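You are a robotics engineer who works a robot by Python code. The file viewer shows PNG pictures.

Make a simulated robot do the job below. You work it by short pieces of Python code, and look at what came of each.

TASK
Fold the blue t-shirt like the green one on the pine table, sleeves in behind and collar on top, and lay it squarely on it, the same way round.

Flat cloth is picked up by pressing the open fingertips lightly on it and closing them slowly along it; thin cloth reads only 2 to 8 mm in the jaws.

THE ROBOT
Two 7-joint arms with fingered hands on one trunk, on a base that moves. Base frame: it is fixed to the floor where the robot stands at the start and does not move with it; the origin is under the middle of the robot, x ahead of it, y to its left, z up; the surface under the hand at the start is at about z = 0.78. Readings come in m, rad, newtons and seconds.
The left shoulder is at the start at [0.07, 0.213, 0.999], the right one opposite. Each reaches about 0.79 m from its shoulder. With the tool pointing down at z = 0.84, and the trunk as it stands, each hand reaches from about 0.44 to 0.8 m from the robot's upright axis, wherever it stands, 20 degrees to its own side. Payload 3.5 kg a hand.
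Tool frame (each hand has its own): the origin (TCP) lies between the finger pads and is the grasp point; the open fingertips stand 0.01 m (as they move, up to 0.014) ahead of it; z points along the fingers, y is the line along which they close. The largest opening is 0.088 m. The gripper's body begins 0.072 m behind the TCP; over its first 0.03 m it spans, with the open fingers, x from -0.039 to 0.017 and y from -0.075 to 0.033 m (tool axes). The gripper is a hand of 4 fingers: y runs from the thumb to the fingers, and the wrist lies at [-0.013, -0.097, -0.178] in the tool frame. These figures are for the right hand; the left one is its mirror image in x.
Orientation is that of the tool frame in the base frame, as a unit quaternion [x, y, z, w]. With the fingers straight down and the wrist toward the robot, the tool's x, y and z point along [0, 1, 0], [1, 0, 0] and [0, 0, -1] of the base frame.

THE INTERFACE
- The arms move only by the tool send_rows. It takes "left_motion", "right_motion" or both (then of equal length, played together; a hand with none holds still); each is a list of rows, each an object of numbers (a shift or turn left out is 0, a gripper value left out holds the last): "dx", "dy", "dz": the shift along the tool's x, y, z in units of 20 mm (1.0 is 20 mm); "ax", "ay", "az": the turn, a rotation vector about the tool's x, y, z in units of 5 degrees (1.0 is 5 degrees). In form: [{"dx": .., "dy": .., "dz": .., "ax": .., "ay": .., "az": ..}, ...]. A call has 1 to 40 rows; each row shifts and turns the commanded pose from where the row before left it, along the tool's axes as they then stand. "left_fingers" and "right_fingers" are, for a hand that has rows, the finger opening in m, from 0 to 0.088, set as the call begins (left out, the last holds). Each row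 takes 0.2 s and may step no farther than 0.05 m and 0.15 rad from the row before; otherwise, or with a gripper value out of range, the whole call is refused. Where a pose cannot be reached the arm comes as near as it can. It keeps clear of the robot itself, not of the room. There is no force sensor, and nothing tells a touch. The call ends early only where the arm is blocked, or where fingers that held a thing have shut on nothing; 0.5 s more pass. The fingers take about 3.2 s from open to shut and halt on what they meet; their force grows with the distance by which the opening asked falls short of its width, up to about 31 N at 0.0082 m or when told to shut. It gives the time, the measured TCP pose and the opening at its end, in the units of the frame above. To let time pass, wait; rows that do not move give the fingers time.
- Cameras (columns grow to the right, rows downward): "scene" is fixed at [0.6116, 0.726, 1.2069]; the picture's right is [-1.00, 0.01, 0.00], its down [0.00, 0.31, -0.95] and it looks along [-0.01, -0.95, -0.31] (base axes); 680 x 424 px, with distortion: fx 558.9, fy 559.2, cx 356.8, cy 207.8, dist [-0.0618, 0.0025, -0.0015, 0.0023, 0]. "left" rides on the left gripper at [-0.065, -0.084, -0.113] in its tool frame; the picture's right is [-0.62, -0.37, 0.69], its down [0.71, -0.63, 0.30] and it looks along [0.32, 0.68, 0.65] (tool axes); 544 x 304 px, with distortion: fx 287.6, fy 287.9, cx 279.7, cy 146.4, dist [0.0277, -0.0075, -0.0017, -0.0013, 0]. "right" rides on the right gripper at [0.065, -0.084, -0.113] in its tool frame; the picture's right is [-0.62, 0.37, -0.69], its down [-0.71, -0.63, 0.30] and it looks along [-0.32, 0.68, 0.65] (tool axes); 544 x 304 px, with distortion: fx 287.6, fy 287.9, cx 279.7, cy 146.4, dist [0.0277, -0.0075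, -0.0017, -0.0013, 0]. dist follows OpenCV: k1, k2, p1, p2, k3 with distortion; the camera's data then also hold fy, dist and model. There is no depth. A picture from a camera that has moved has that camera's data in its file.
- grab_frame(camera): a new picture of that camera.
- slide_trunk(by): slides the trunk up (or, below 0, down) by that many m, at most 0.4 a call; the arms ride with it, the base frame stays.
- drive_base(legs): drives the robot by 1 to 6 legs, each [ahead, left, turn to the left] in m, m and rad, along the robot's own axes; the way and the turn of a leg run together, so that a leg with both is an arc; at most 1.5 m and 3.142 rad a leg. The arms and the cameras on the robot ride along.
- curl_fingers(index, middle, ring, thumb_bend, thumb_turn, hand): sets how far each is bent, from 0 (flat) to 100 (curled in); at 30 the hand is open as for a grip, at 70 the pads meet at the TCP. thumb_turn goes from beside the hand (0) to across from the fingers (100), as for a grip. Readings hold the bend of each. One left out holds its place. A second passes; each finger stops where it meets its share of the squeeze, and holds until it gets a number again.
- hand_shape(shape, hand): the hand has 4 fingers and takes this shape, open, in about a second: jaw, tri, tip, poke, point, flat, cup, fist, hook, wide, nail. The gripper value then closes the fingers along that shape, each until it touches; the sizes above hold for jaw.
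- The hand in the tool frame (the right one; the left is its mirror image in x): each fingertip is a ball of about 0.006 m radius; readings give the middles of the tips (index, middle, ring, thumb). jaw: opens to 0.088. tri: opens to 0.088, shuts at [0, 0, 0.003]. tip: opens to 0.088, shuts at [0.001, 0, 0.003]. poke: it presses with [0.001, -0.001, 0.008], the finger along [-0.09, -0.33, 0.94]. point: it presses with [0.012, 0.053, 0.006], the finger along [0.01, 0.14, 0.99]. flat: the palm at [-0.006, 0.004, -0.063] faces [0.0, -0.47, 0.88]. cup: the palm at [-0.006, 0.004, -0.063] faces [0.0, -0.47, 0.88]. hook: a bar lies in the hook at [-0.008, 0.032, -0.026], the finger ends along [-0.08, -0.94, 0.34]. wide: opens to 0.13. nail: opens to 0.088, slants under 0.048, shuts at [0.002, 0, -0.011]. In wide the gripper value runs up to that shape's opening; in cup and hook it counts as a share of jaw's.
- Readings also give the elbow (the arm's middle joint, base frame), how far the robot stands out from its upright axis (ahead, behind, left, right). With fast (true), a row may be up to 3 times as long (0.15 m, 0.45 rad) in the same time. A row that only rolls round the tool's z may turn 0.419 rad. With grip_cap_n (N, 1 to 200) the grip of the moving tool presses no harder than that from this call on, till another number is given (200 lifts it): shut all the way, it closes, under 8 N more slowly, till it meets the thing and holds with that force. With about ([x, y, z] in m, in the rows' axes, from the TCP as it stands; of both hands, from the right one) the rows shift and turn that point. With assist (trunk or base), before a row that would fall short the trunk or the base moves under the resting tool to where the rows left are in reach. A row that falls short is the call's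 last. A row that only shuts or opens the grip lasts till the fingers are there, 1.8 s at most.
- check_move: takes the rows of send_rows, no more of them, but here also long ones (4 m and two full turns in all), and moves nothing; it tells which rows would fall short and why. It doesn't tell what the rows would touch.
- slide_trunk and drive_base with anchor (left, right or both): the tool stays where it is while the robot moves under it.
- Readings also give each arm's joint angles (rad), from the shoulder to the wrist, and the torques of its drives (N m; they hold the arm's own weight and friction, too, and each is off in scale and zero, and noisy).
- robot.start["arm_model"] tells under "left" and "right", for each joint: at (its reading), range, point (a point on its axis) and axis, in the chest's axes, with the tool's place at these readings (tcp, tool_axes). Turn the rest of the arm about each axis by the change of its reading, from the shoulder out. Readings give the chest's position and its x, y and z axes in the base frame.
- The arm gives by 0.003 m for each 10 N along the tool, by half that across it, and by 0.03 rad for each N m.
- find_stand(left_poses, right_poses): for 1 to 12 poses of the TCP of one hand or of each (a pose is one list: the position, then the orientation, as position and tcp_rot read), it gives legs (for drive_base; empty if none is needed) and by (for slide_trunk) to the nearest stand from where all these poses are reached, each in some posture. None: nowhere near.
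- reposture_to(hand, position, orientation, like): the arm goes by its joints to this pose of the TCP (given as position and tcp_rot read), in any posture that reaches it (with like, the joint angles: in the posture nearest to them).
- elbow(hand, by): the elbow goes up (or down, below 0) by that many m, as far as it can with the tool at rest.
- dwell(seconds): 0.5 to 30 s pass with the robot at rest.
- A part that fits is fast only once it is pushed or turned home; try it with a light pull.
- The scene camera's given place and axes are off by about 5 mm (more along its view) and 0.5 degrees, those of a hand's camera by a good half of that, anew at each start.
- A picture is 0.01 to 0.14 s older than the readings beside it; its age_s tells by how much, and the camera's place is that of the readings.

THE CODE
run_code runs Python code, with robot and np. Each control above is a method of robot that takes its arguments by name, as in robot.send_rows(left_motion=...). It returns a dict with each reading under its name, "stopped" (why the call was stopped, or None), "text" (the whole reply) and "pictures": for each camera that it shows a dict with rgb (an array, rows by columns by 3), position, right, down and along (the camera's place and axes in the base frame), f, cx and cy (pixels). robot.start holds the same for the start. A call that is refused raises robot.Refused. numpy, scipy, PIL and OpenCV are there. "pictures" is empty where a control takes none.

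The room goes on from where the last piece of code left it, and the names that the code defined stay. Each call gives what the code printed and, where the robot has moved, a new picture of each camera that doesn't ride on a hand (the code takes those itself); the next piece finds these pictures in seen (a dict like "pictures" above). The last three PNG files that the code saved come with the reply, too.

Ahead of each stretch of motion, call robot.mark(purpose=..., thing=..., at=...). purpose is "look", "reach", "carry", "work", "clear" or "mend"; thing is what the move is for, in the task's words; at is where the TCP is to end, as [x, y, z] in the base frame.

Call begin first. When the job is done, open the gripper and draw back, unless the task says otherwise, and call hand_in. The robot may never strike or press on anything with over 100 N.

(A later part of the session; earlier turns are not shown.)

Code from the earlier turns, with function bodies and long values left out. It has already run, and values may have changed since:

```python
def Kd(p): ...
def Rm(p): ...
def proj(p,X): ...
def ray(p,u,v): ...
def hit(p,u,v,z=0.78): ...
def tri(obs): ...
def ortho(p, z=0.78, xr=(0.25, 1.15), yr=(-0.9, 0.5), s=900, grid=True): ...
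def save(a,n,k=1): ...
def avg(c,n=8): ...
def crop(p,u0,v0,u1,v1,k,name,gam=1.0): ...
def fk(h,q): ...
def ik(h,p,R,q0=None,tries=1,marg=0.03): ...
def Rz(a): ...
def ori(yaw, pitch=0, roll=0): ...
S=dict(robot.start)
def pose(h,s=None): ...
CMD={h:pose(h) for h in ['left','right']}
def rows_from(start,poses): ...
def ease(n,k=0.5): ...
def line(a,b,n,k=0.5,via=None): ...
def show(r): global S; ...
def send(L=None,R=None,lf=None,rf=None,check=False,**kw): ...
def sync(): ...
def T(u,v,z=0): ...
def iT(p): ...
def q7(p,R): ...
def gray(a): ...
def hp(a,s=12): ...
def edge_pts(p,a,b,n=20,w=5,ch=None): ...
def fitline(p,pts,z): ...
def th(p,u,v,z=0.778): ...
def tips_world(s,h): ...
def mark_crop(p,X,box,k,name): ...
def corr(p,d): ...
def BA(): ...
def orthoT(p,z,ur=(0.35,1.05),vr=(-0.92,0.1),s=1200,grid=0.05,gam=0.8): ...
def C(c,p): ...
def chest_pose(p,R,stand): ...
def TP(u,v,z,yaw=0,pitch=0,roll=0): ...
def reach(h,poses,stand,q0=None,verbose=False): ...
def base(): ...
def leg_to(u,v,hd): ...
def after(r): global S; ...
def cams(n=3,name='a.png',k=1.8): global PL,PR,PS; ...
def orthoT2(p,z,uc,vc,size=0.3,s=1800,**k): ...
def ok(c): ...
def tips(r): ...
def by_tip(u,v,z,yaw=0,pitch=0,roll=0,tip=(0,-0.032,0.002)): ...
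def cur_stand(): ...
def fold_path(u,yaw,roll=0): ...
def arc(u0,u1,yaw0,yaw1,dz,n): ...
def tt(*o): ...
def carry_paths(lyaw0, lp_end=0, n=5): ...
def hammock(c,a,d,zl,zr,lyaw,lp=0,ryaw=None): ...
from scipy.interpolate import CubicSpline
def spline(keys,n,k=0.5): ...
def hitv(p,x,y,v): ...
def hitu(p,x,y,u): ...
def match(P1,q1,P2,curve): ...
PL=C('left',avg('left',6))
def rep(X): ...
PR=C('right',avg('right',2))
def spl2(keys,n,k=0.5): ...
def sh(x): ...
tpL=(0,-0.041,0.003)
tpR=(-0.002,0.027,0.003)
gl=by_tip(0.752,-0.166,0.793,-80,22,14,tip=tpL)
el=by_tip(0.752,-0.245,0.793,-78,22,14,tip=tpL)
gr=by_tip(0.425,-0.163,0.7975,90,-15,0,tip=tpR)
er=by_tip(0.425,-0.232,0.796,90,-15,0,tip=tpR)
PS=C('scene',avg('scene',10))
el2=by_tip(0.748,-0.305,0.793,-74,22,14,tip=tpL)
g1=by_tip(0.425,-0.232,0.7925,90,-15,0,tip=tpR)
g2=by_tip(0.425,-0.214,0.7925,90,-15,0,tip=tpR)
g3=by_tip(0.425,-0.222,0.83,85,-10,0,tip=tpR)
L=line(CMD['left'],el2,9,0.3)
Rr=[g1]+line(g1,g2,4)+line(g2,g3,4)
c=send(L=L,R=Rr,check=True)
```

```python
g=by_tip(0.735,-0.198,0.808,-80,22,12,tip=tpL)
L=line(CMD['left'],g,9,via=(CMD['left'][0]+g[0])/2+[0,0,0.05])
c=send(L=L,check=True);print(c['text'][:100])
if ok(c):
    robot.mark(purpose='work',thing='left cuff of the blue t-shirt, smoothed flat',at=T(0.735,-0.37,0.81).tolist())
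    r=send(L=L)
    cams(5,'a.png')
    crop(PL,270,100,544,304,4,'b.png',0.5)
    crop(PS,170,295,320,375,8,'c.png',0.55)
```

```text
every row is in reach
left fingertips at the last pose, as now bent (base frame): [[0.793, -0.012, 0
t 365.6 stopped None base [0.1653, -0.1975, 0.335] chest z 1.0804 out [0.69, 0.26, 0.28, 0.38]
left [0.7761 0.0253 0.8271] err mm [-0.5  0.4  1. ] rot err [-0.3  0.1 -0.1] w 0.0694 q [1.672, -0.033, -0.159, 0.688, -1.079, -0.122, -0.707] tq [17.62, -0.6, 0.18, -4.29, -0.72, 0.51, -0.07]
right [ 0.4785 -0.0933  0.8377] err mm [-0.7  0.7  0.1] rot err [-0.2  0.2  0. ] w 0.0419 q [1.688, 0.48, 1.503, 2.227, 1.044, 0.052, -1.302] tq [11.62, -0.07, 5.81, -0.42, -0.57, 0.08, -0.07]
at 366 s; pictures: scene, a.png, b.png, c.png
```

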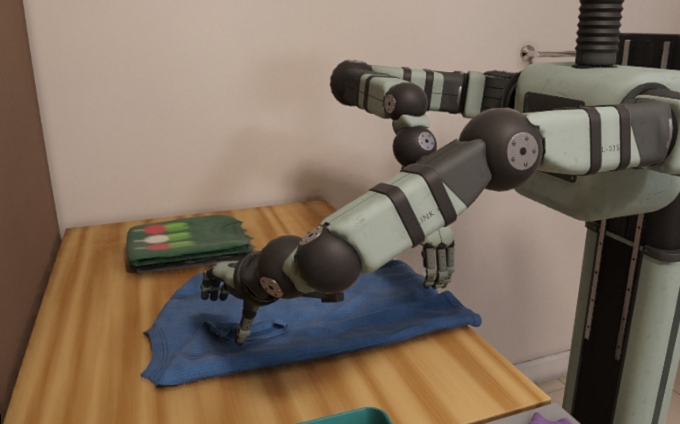

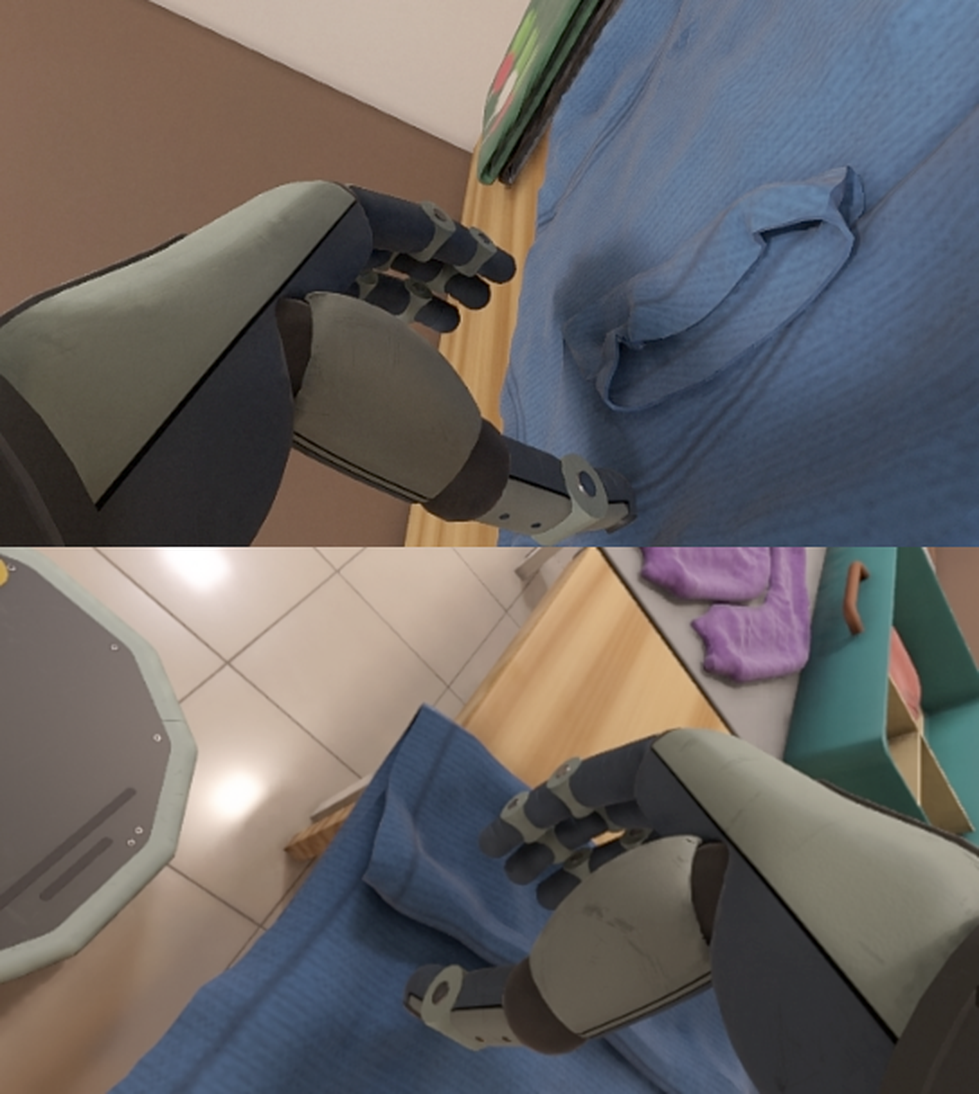

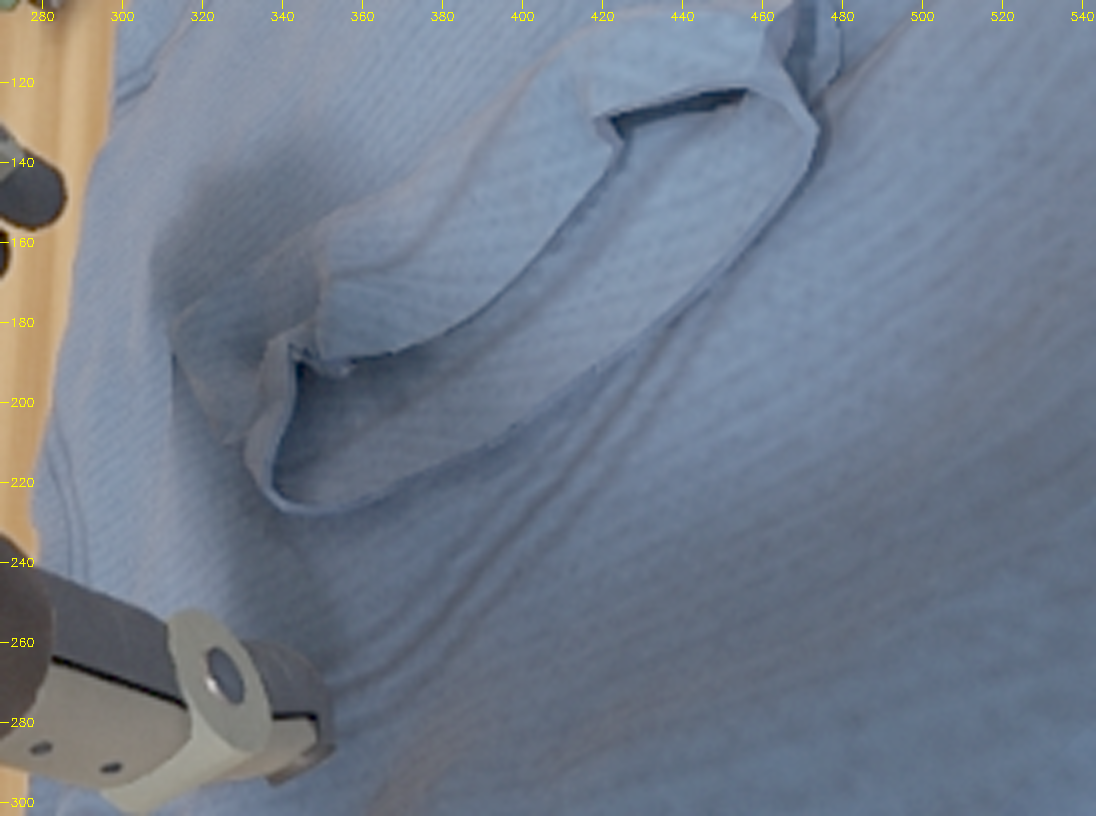

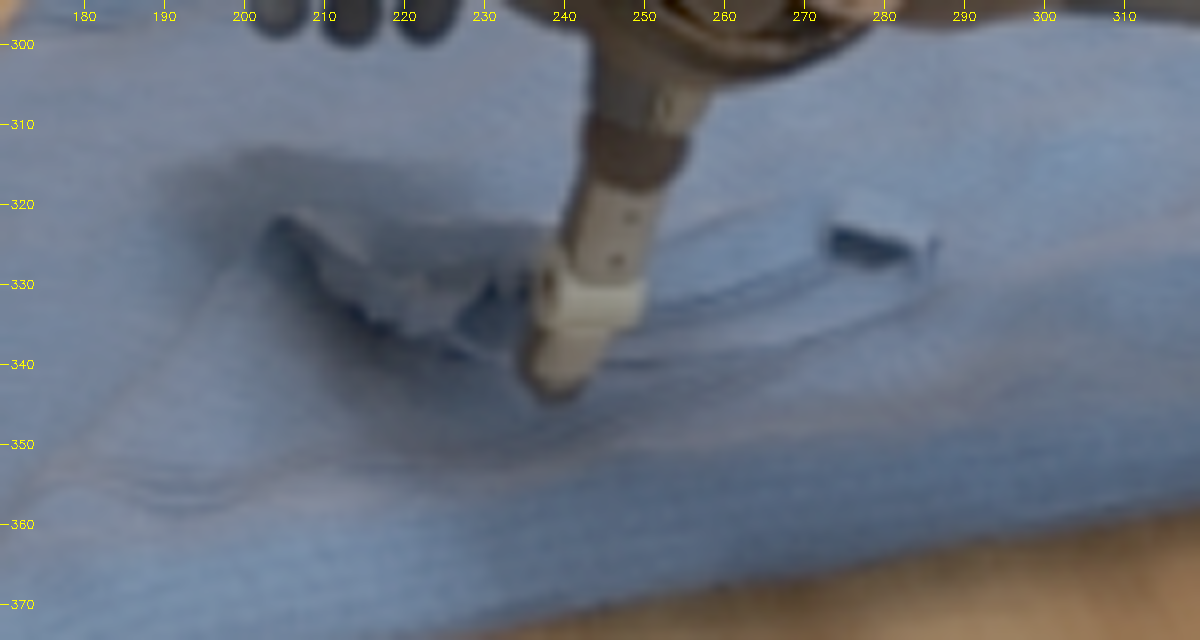

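```python
print(tt((PL,345,227),(PS,232,339)),tt((PL,343,188),(PS,231,327)),tt((PL,313,182),(PS,205,321)))
ks=[(0.735,-0.198,0.808),(0.737,-0.208,0.795),(0.739,-0.225,0.7895),(0.74,-0.26,0.7905),(0.74,-0.30,0.792),(0.74,-0.335,0.792)]
ks=np.array(ks); d=np.r_[0,np.cumsum(np.linalg.norm(np.diff(ks,axis=0),axis=1))]; cs=CubicSpline(d/d[-1],ks,bc_type='natural')
L=[by_tip(*cs(t),-80+6*t,22+4*t,12,tip=tpL) for t in ease(16,0.25)]
c=send(L=L,check=True);print(c['text'][:100])
if ok(c):
    r=send(L=L)
    cams(4,'a.png')
    crop(PS,130,240,520,424,3,'b.png',0.6)
```

```text
(array([ 0.7445, -0.2325,  0.7916]), array([0.0026, 0.0026])) (array([ 0.741 , -0.2591,  0.7938]), array([0.0006, 0.0006])) (array([ 0.7752, -0.2915,  0.7929]), array([0.0005, 0.0005]))
every row is in reach
left fingertips at the last pose, as now bent (base frame): [[0.849, -0.134, 0
t 369.7 stopped None base [0.1653, -0.1975, 0.335] chest z 1.0804 out [0.7, 0.26, 0.28, 0.38]
left [ 0.8296 -0.1004  0.8141] err mm [ 0.2 -0.9  1.5] rot err [-0.2  0.2  0.3] w 0.0694 q [1.548, -0.264, -0.019, 0.501, -0.745, -0.072, -0.578] tq [17.0, 0.06, 0.52, -4.87, -0.58, 0.53, -0.05]
right [ 0.4786 -0.0939  0.8377] err mm [-0.6  0.1  0.1] rot err [-0.1  0.2  0. ] w 0.0419 q [1.688, 0.48, 1.501, 2.227, 1.044, 0.052, -1.304] tq [12.12, -0.55, 5.67, -0.46, -0.61, 0.1, -0.03]
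at 370 s; pictures: scene, a.png, b.png
```

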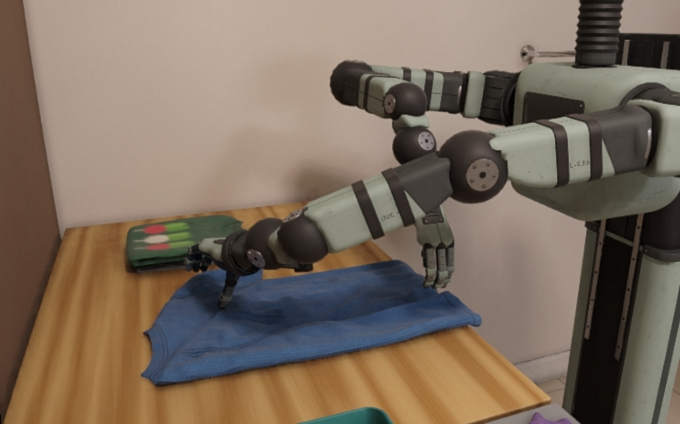

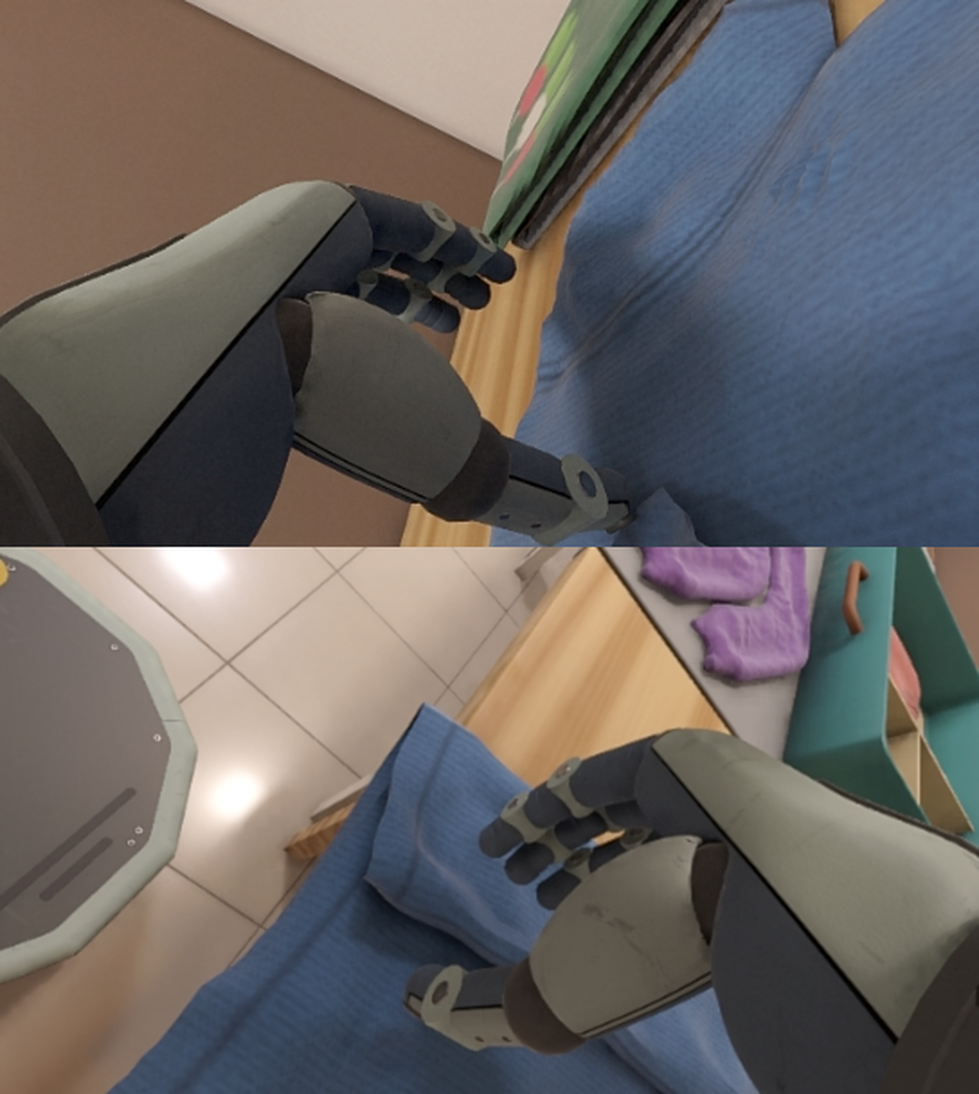

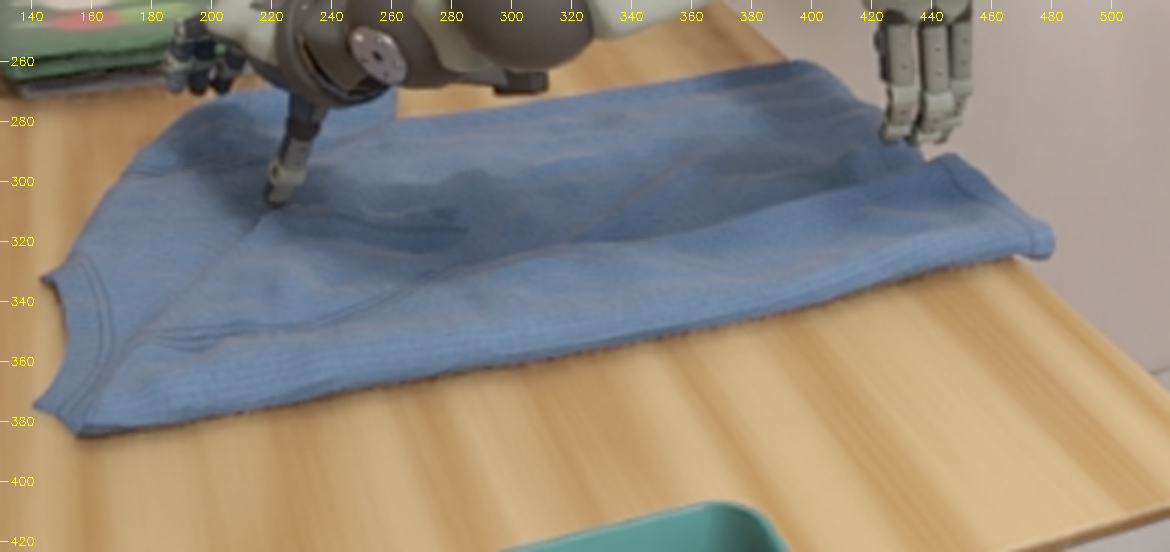

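```python
hr=TP(0.685,-0.515,0.885,70,0,-8); hl=TP(0.42,-0.365,0.865,-70,0,0)
L=line(CMD['left'],hl,19,via=T(0.70,-0.27,0.97)); Rr=line(CMD['right'],hr,19,via=T(0.42,-0.57,0.93))
g=TP(0.428,-0.405,0.787,-88)
c=send(L=L+line(hl,g,5),R=Rr+[hr]*5,check=True);print(c['text'][:400])
if ok(c):
    robot.mark(purpose='reach',thing='right sleeve and right hem of the blue t-shirt',at=T(0.72,-0.48,0.79).tolist())
    r=send(L=L,R=Rr,lf=0.032,rf=0.036)
    cams(5,'a.png')
    save(orthoT(PS,0.784,(0.30,0.95),(-0.7,0.08),1300),'b.png')
```

```text
every row is in reach
left fingertips at the last pose, as now bent (base frame): [[0.549, -0.281, 0.785], [0.562, -0.275, 0.786], [0.575, -0.27, 0.789], [0.523, -0.201, 0.787]]
right fingertips at the last pose, as now bent (base frame): [[0.813, -0.231, 0.88], [0.826, -0.231, 0.883], [0.84, -0.231, 0.887], [0.817, -0.285, 0.883]]
t 374.5 stopped None base [0.1653, -0.1975, 0.335] chest z 1.081 out [0.64, 0.26, 0.27, 0.48]
left [ 0.5181 -0.2053  0.8672] err mm [ 0.7 -0.5  2.2] rot err [-0.1  0.1  0. ] w 0.0317 q [2.478, -0.209, 0.787, 2.128, -0.003, 0.176, -0.562] tq [8.92, 4.4, 1.73, -3.08, -0.59, 0.25, -0.08]
right [ 0.8169 -0.2584  0.8843] err mm [-0.3 -0.2 -0.7] rot err [0.2 0.2 0. ] w 0.0368 q [1.745, 0.82, 1.424, 1.162, 1.038, -0.511, -2.328] tq [14.72, -0.48, 6.02, -0.63, -0.59, -0.19, -0.01]
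at 375 s; pictures: scene, a.png, b.png
```

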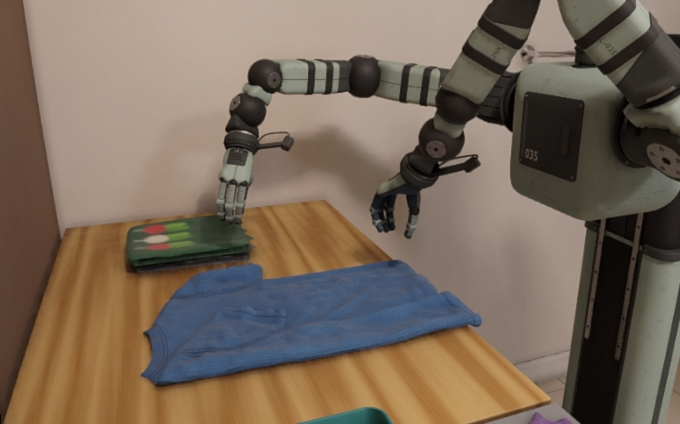

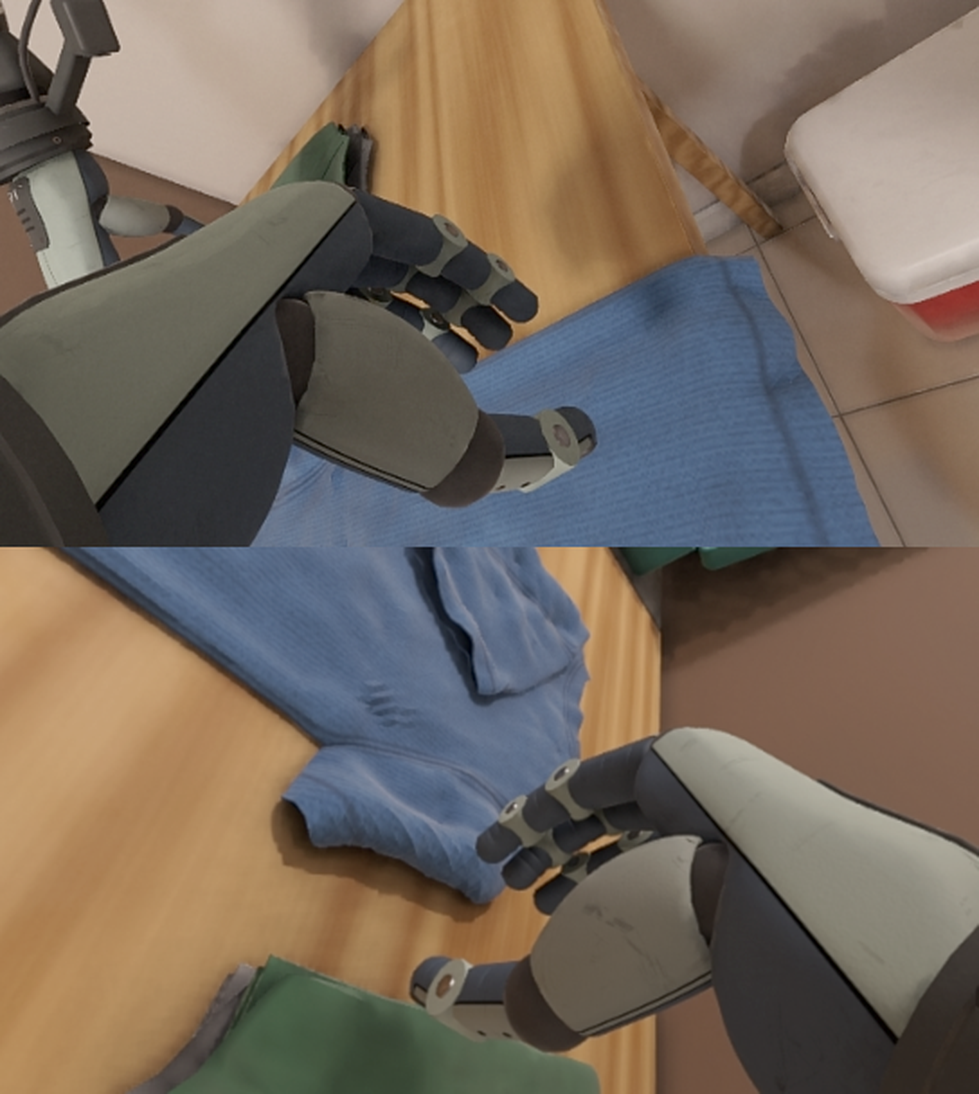

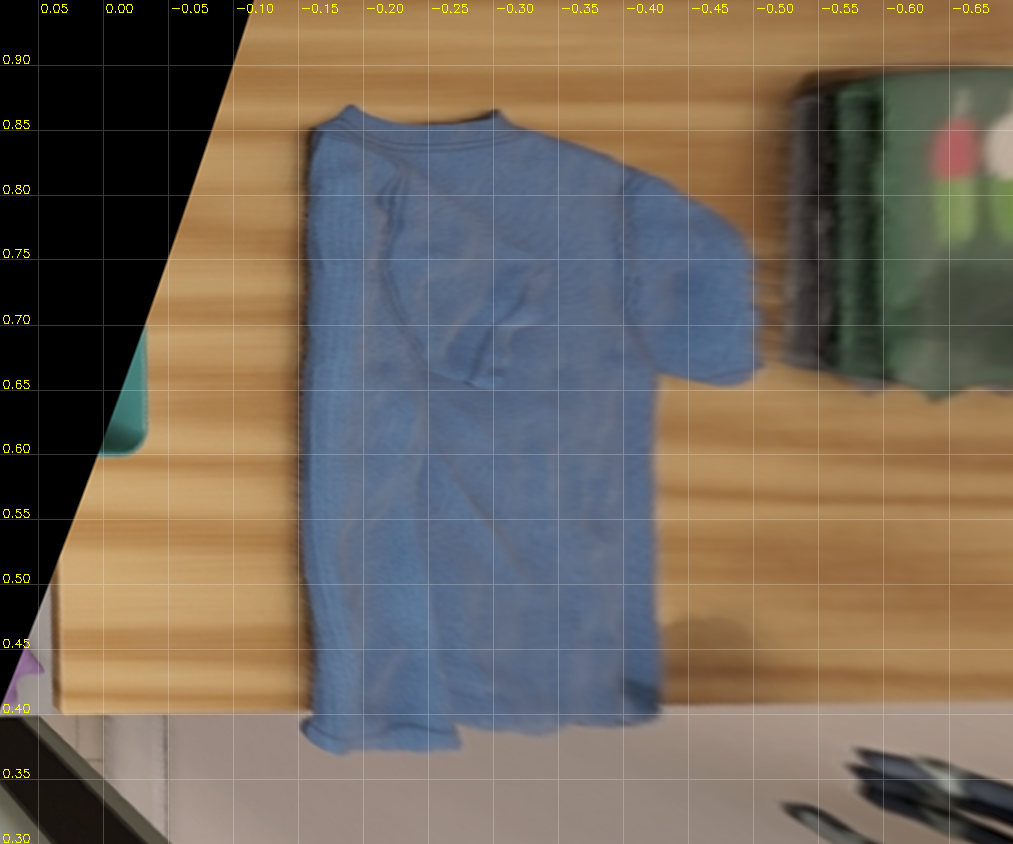

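```python
crop(PR,140,80,310,220,7,'a.png',0.6)
a=orthoT(PR,0.786,(0.58,0.88),(-0.56,-0.26),2000,gam=0.7); b=orthoT(PL,0.783,(0.32,0.62),(-0.56,-0.26),2000,gam=0.7)
n=min(len(a),len(b)); save(np.hstack([a[:n],b[:n]]),'b.png')
crop(PS,150,250,290,310,8,'c.png',0.55)
print(tt((PR,157,139),(PS,262,269)),tt((PR,176,164),(PS,253,264)),tt((PR,268,197),(PS,203,271)))
```

```text
(array([ 0.6558, -0.4689,  0.7855]), array([0.0019, 0.0019])) (array([ 0.6713, -0.4823,  0.793 ]), array([0.0037, 0.0037])) (array([ 0.7641, -0.4709,  0.7997]), array([0.0053, 0.0053]))
at 375 s; pictures: a.png, b.png, c.png
```

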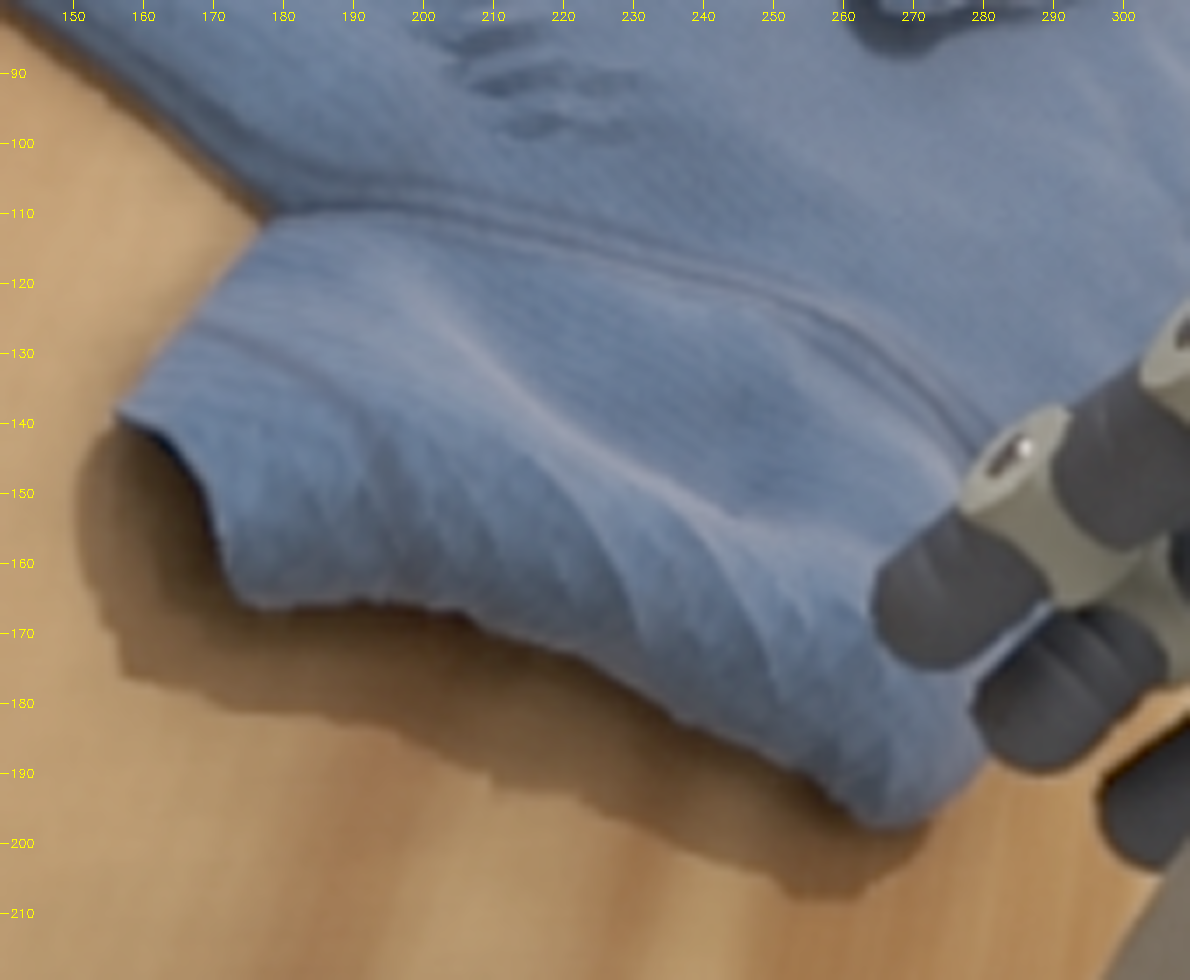

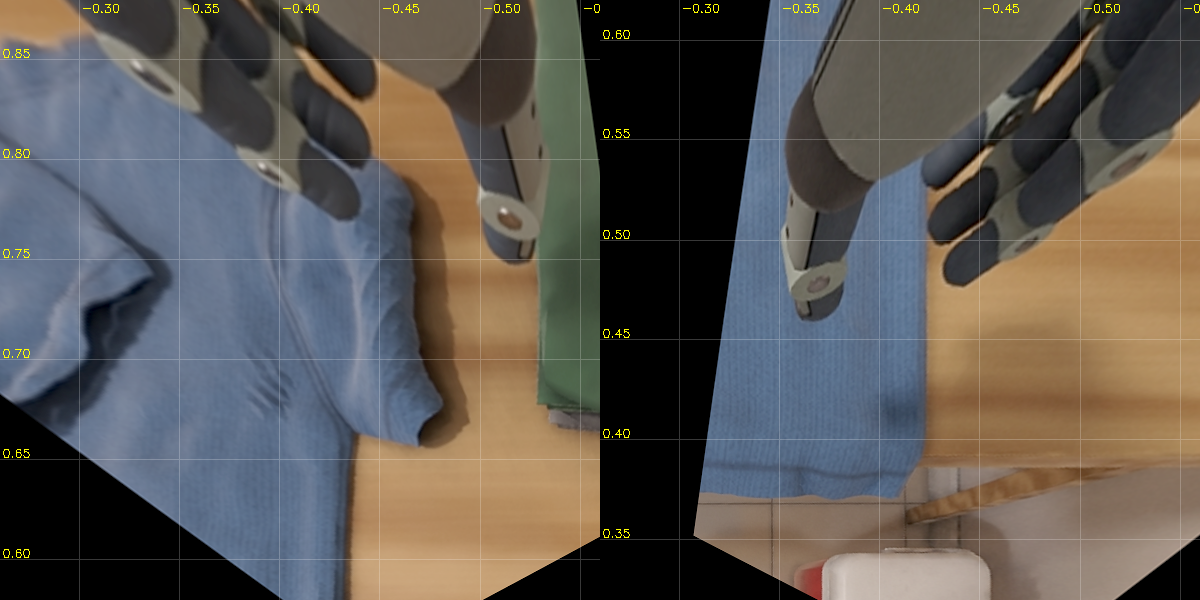

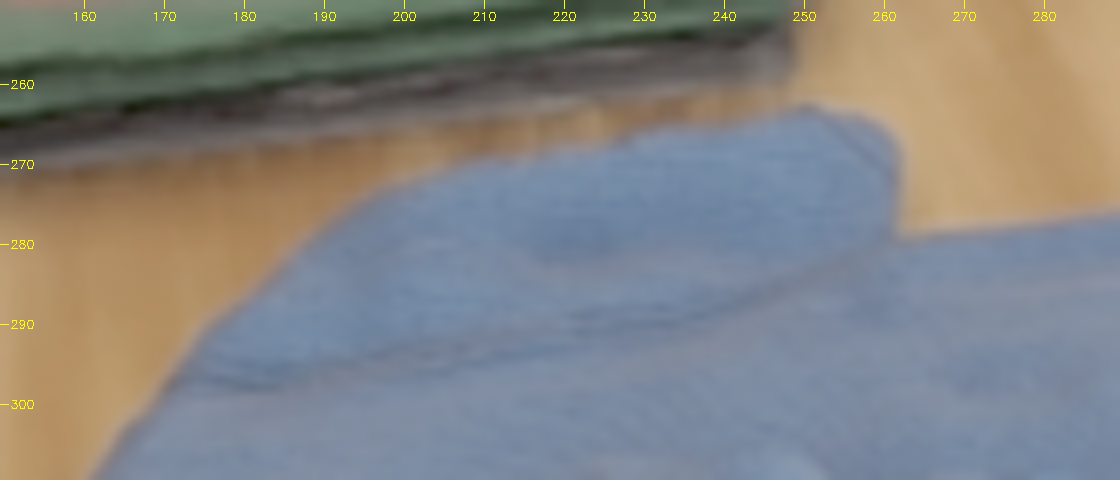

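```python
pr=TP(0.730,-0.449,0.7912,84,0,-7); pl=TP(0.421,-0.398,0.7865,-90,0,0)
L=line(CMD['left'],pl,9,via=pl[0]+[0,0,0.04]); Rr=line(CMD['right'],pr,9,via=pr[0]+[0,0,0.05])
KR=[(0.73,-0.432,0.7912,84,0,-7),(0.73,-0.41,0.85,82,0,-10),(0.73,-0.362,0.865,82,-6,-14),(0.73,-0.32,0.835,82,-14,-18),(0.73,-0.312,0.808,82,-18,-20)]
KL=[(0.421,-0.384,0.7865,-90,0,0),(0.421,-0.378,0.82,-90,0,0),(0.421,-0.366,0.826,-90,6,0),(0.421,-0.357,0.815,-90,13,0),(0.421,-0.355,0.803,-90,18,0)]
c=send(L=L+spl2(KL,14),R=Rr+spl2(KR,14),check=True);print(c['text'][:300])
if ok(c):
    r=send(L=L,R=Rr); tips(r)
    for h in CMD: print([iT(t).round(4).tolist() for t in tips_world(S,h)])
    cams(3,'a.png')
```

```text
every row is in reach
left fingertips at the last pose, as now bent (base frame): [[0.518, -0.218, 0.809], [0.531, -0.213, 0.809], [0.544, -0.208, 0.812], [0.509, -0.175, 0.796]]
right fingertips at the last pose, as now bent (base frame): [[0.784, -0.031, 0.796], [0.796, -0.027, 0.801], [0.808, -0.
t 376.9 stopped None base [0.1653, -0.1975, 0.335] chest z 1.0806 out [0.68, 0.26, 0.28, 0.36]
left [ 0.5292 -0.2364  0.7885] err mm [-0.1 -0.8  2. ] rot err [-0.   0.2  0.1] w 0.0317 q [2.073, -0.23, 0.768, 1.859, 0.002, 0.049, -1.07] tq [10.97, 3.43, 3.14, -1.98, -0.62, 0.02, 0.0]
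right [ 0.8384 -0.1794  0.7944] err mm [0.7 1.6 3.2] rot err [0.5 0.1 0.3] w 0.0368 q [1.578, 0.335, 1.077, 0.518, 0.78, -0.96, -2.489] tq [14.16, 0.02, 1.89, -0.95, 0.27, 0.23, -0.02]
left tips z tool [0.0026, 0.0031, -0.0005, 0.0022] y [0.0219, 0.022, 0.023, -0.0229] bend [56.0, 56.0, 55.0, 56.0, 100.0]
right tips z tool [0.0029, 0.003, 0.0009, 0.0016] y [0.0234, 0.0244, 0.0254, -0.025] bend [55.0, 54.0, 53.0, 52.0, 100.0]
[[0.4151, -0.4207, 0.7859], [0.4304, -0.4207, 0.7853], [0.4436, -0.4217, 0.7889], [0.4212, -0.3759, 0.7863]]
[[0.7287, -0.4239, 0.7911], [0.743, -0.4243, 0.7928], [0.7565, -0.4247, 0.7965], [0.7291, -0.4726, 0.7926]]
at 377 s; pictures: scene, a.png
```

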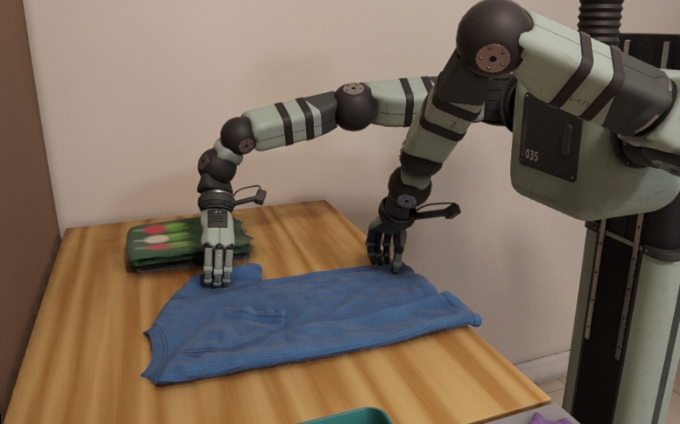

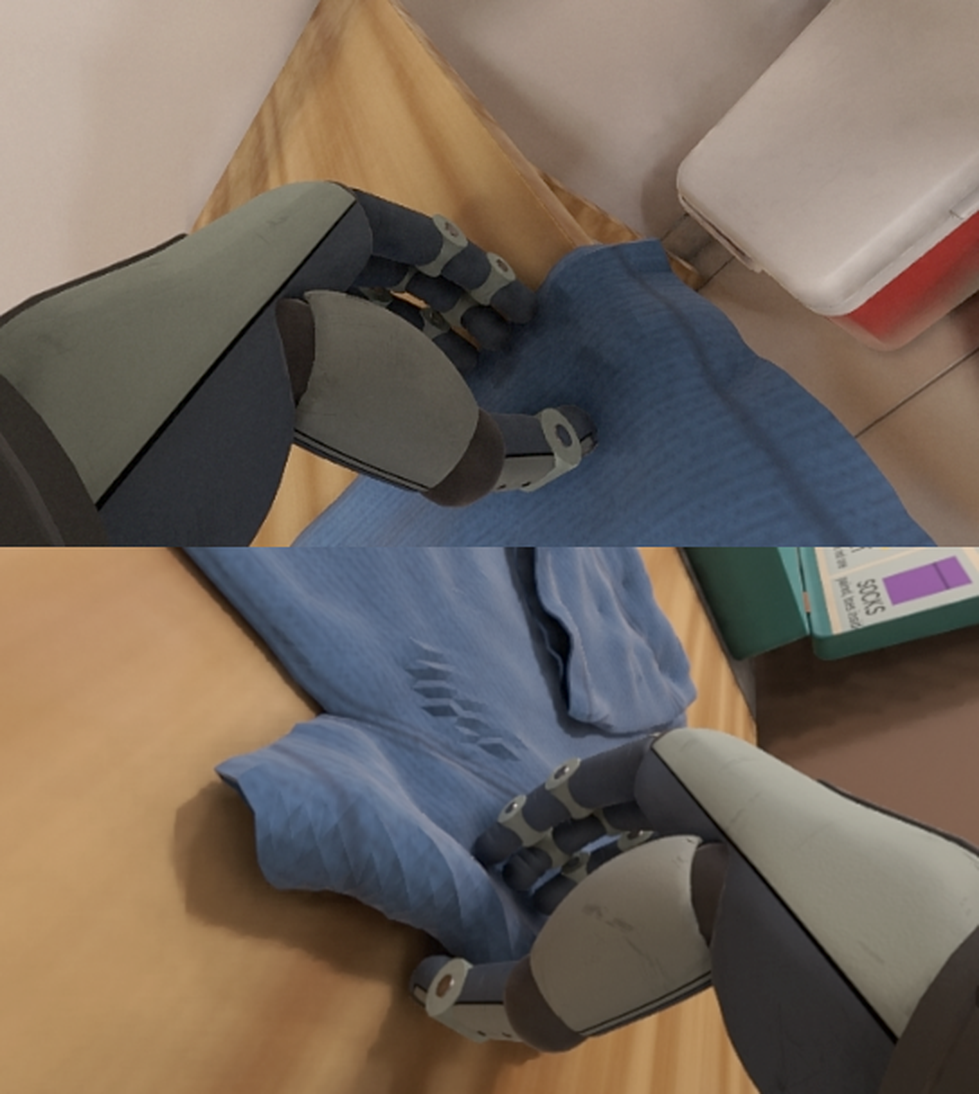

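```python
robot.mark(purpose='work',thing='right side of the blue t-shirt, folded in',at=T(0.73,-0.312,0.808).tolist())
pl,Rl=CMD['left']; pr,Rr_=CMD['right']
L=[(pl-Rl[:,1]*0.014*min(1,(i+1)/6),Rl) for i in range(9)]
Rr=[(pr+Rr_[:,1]*0.017*min(1,(i+1)/7)+[0,0,0.001],Rr_) for i in range(9)]
r=send(L=L,R=Rr,lf=0,rf=0); tips(r)
gr=TP(0.73,-0.405,0.858,82,0,-10); gl=TP(0.421,-0.376,0.822,-90,0,0)
r=send(L=line(CMD['left'],gl,6,via=T(0.421,-0.383,0.808)),R=line(CMD['right'],gr,6,via=T(0.73,-0.428,0.83))); tips(r)
cams(3,'a.png')
```

```text
t 379.3 stopped None base [0.1653, -0.1975, 0.335] chest z 1.0811 out [0.68, 0.26, 0.27, 0.35]
left [ 0.5252 -0.2231  0.7894] err mm [ 0.6 -0.7  2.9] rot err [-0.   0.2  0.1] w 0.0 q [2.082, -0.197, 0.749, 1.897, -0.014, 0.059, -1.093] tq [10.88, 3.04, 2.55, -1.51, -0.38, -0.08, -0.04]
right [ 0.8346 -0.1632  0.7953] err mm [0.8 1.3 3.1] rot err [0.4 0.1 0.3] w 0.0 q [1.574, 0.309, 1.1, 0.518, 0.792, -0.93, -2.477] tq [14.09, 0.25, 1.46, -1.89, 0.17, 0.27, -0.11]
left tips z tool [0.0023, 0.0026, -0.0001, 0.0036] y [0.0019, -0.0008, -0.0022, -0.0093] bend [70.0, 72.0, 72.0, 70.0, 100.0]
right tips z tool [0.0047, 0.0038, -0.0001, 0.0039] y [0.0031, 0.0035, -0.0019, -0.0078] bend [69.0, 70.0, 72.0, 70.0, 100.0]
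t 381.8 stopped None base [0.1653, -0.1975, 0.335] chest z 1.0803 out [0.67, 0.26, 0.27, 0.38]
left [ 0.523  -0.2154  0.8241] err mm [ 1.  -0.6  2.1] rot err [0.1 0.2 0.1] w 0.0 q [2.189, -0.143, 0.789, 1.962, -0.002, 0.01, -1.054] tq [10.78, 3.13, 3.25, -1.96, -0.85, 0.11, -0.05]
right [ 0.8231 -0.1396  0.8583] err mm [ 0.  -0.1  0.3] rot err [0.2 0.2 0. ] w 0.0 q [1.677, 0.438, 1.368, 0.824, 0.974, -0.628, -2.457] tq [17.19, 0.13, 4.93, -0.67, -0.5, -0.19, 0.03]
left tips z tool [0.0023, 0.0026, -0.0001, 0.0036] y [0.0019, -0.0008, -0.0022, -0.0093] bend [70.0, 72.0, 72.0, 70.0, 100.0]
right tips z tool [0.004, 0.0037, -0.0001, 0.0039] y [0.0031, 0.0036, -0.0019, -0.0078] bend [68.0, 71.0, 72.0, 70.0, 100.0]
at 382 s; pictures: scene, a.png
```

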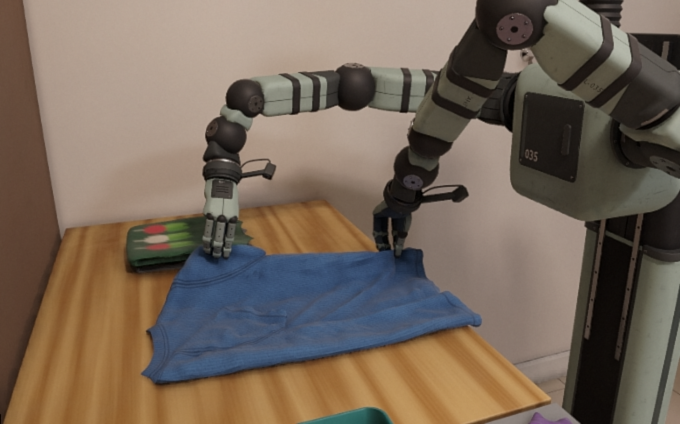

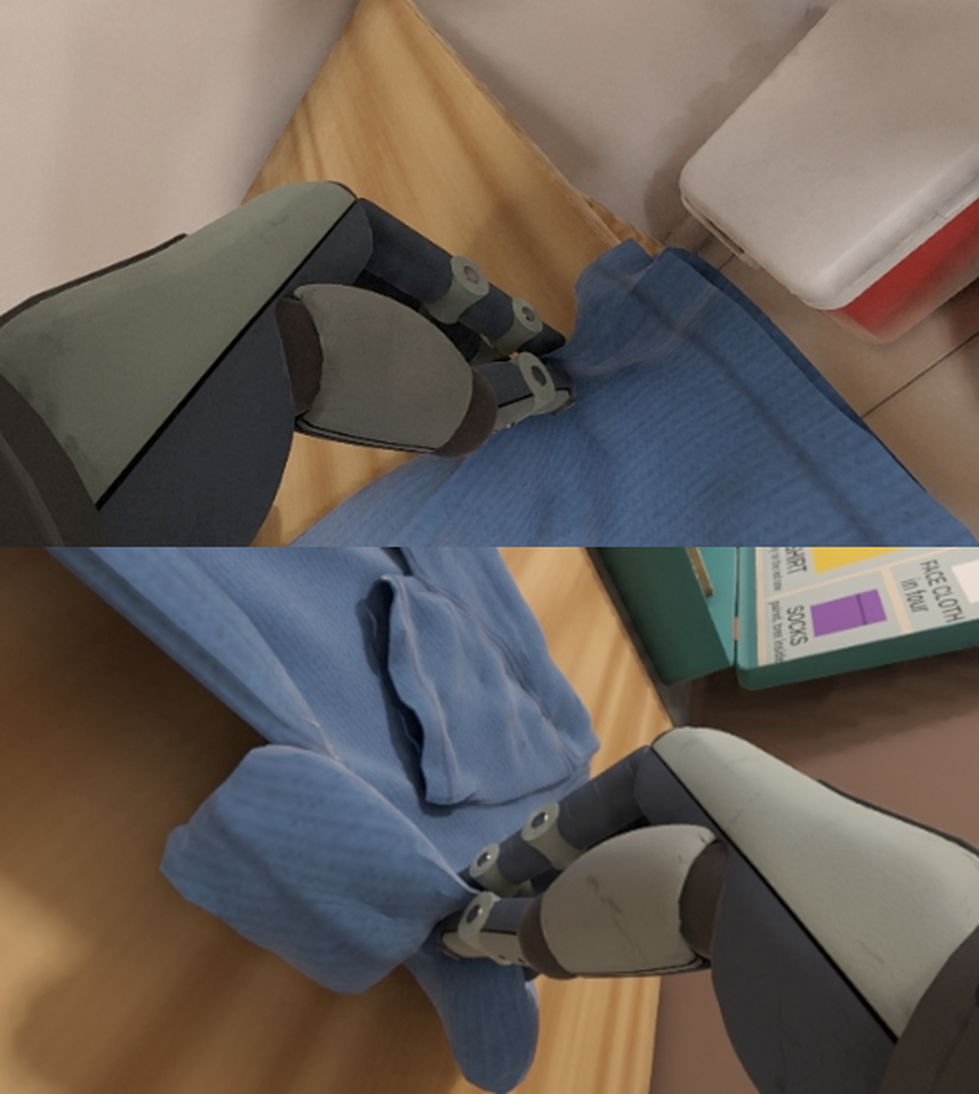

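```python
KR=[(0.73,-0.405,0.858,82,0,-10),(0.73,-0.362,0.866,82,-6,-14),(0.73,-0.323,0.840,82,-14,-18),(0.73,-0.313,0.811,82,-18,-20)]
KL=[(0.421,-0.376,0.822,-90,0,0),(0.421,-0.362,0.823,-90,6,0),(0.421,-0.352,0.815,-90,13,0),(0.421,-0.350,0.803,-90,18,0)]
L=spl2(KL,10); Rr=spl2(KR,10)
c=send(L=L,R=Rr,check=True);print(c['text'][:100])
if ok(c):
    r=send(L=L,R=Rr)
    cams(4,'a.png')
    crop(PS,130,220,520,404,3,'b.png',0.6)
    a=orthoT(PR,0.786,(0.52,0.88),(-0.50,-0.20),2000,gam=0.7); b=orthoT(PL,0.783,(0.30,0.66),(-0.50,-0.20),2000,gam=0.7)
    n=min(len(a),len(b)); save(np.hstack([a[:n],b[:n]]),'c.png')
```

```text
every row is in reach
left fingertips at the last pose, as now bent (base frame): [[0.509, -0.196, 0
t 385.1 stopped None base [0.1653, -0.1975, 0.335] chest z 1.0805 out [0.67, 0.26, 0.3, 0.31]
left [ 0.5136 -0.191   0.8046] err mm [ 0.2 -0.7  1.6] rot err [-0.3  0.3  0.3] w 0.0 q [1.95, 0.11, 0.628, 2.077, -0.34, 0.175, -1.484] tq [11.41, 0.48, 3.87, -0.5, -1.26, -0.05, -0.03]
right [ 0.7916 -0.0521  0.8109] err mm [-0.9  0.7 -0.1] rot err [0. 0. 0.] w 0.0 q [1.67, 0.178, 1.258, 0.949, 0.922, -0.213, -2.281] tq [17.28, 0.49, 4.81, -1.96, -0.5, -0.06, -0.12]
at 386 s; pictures: scene, a.png, b.png, c.png
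```

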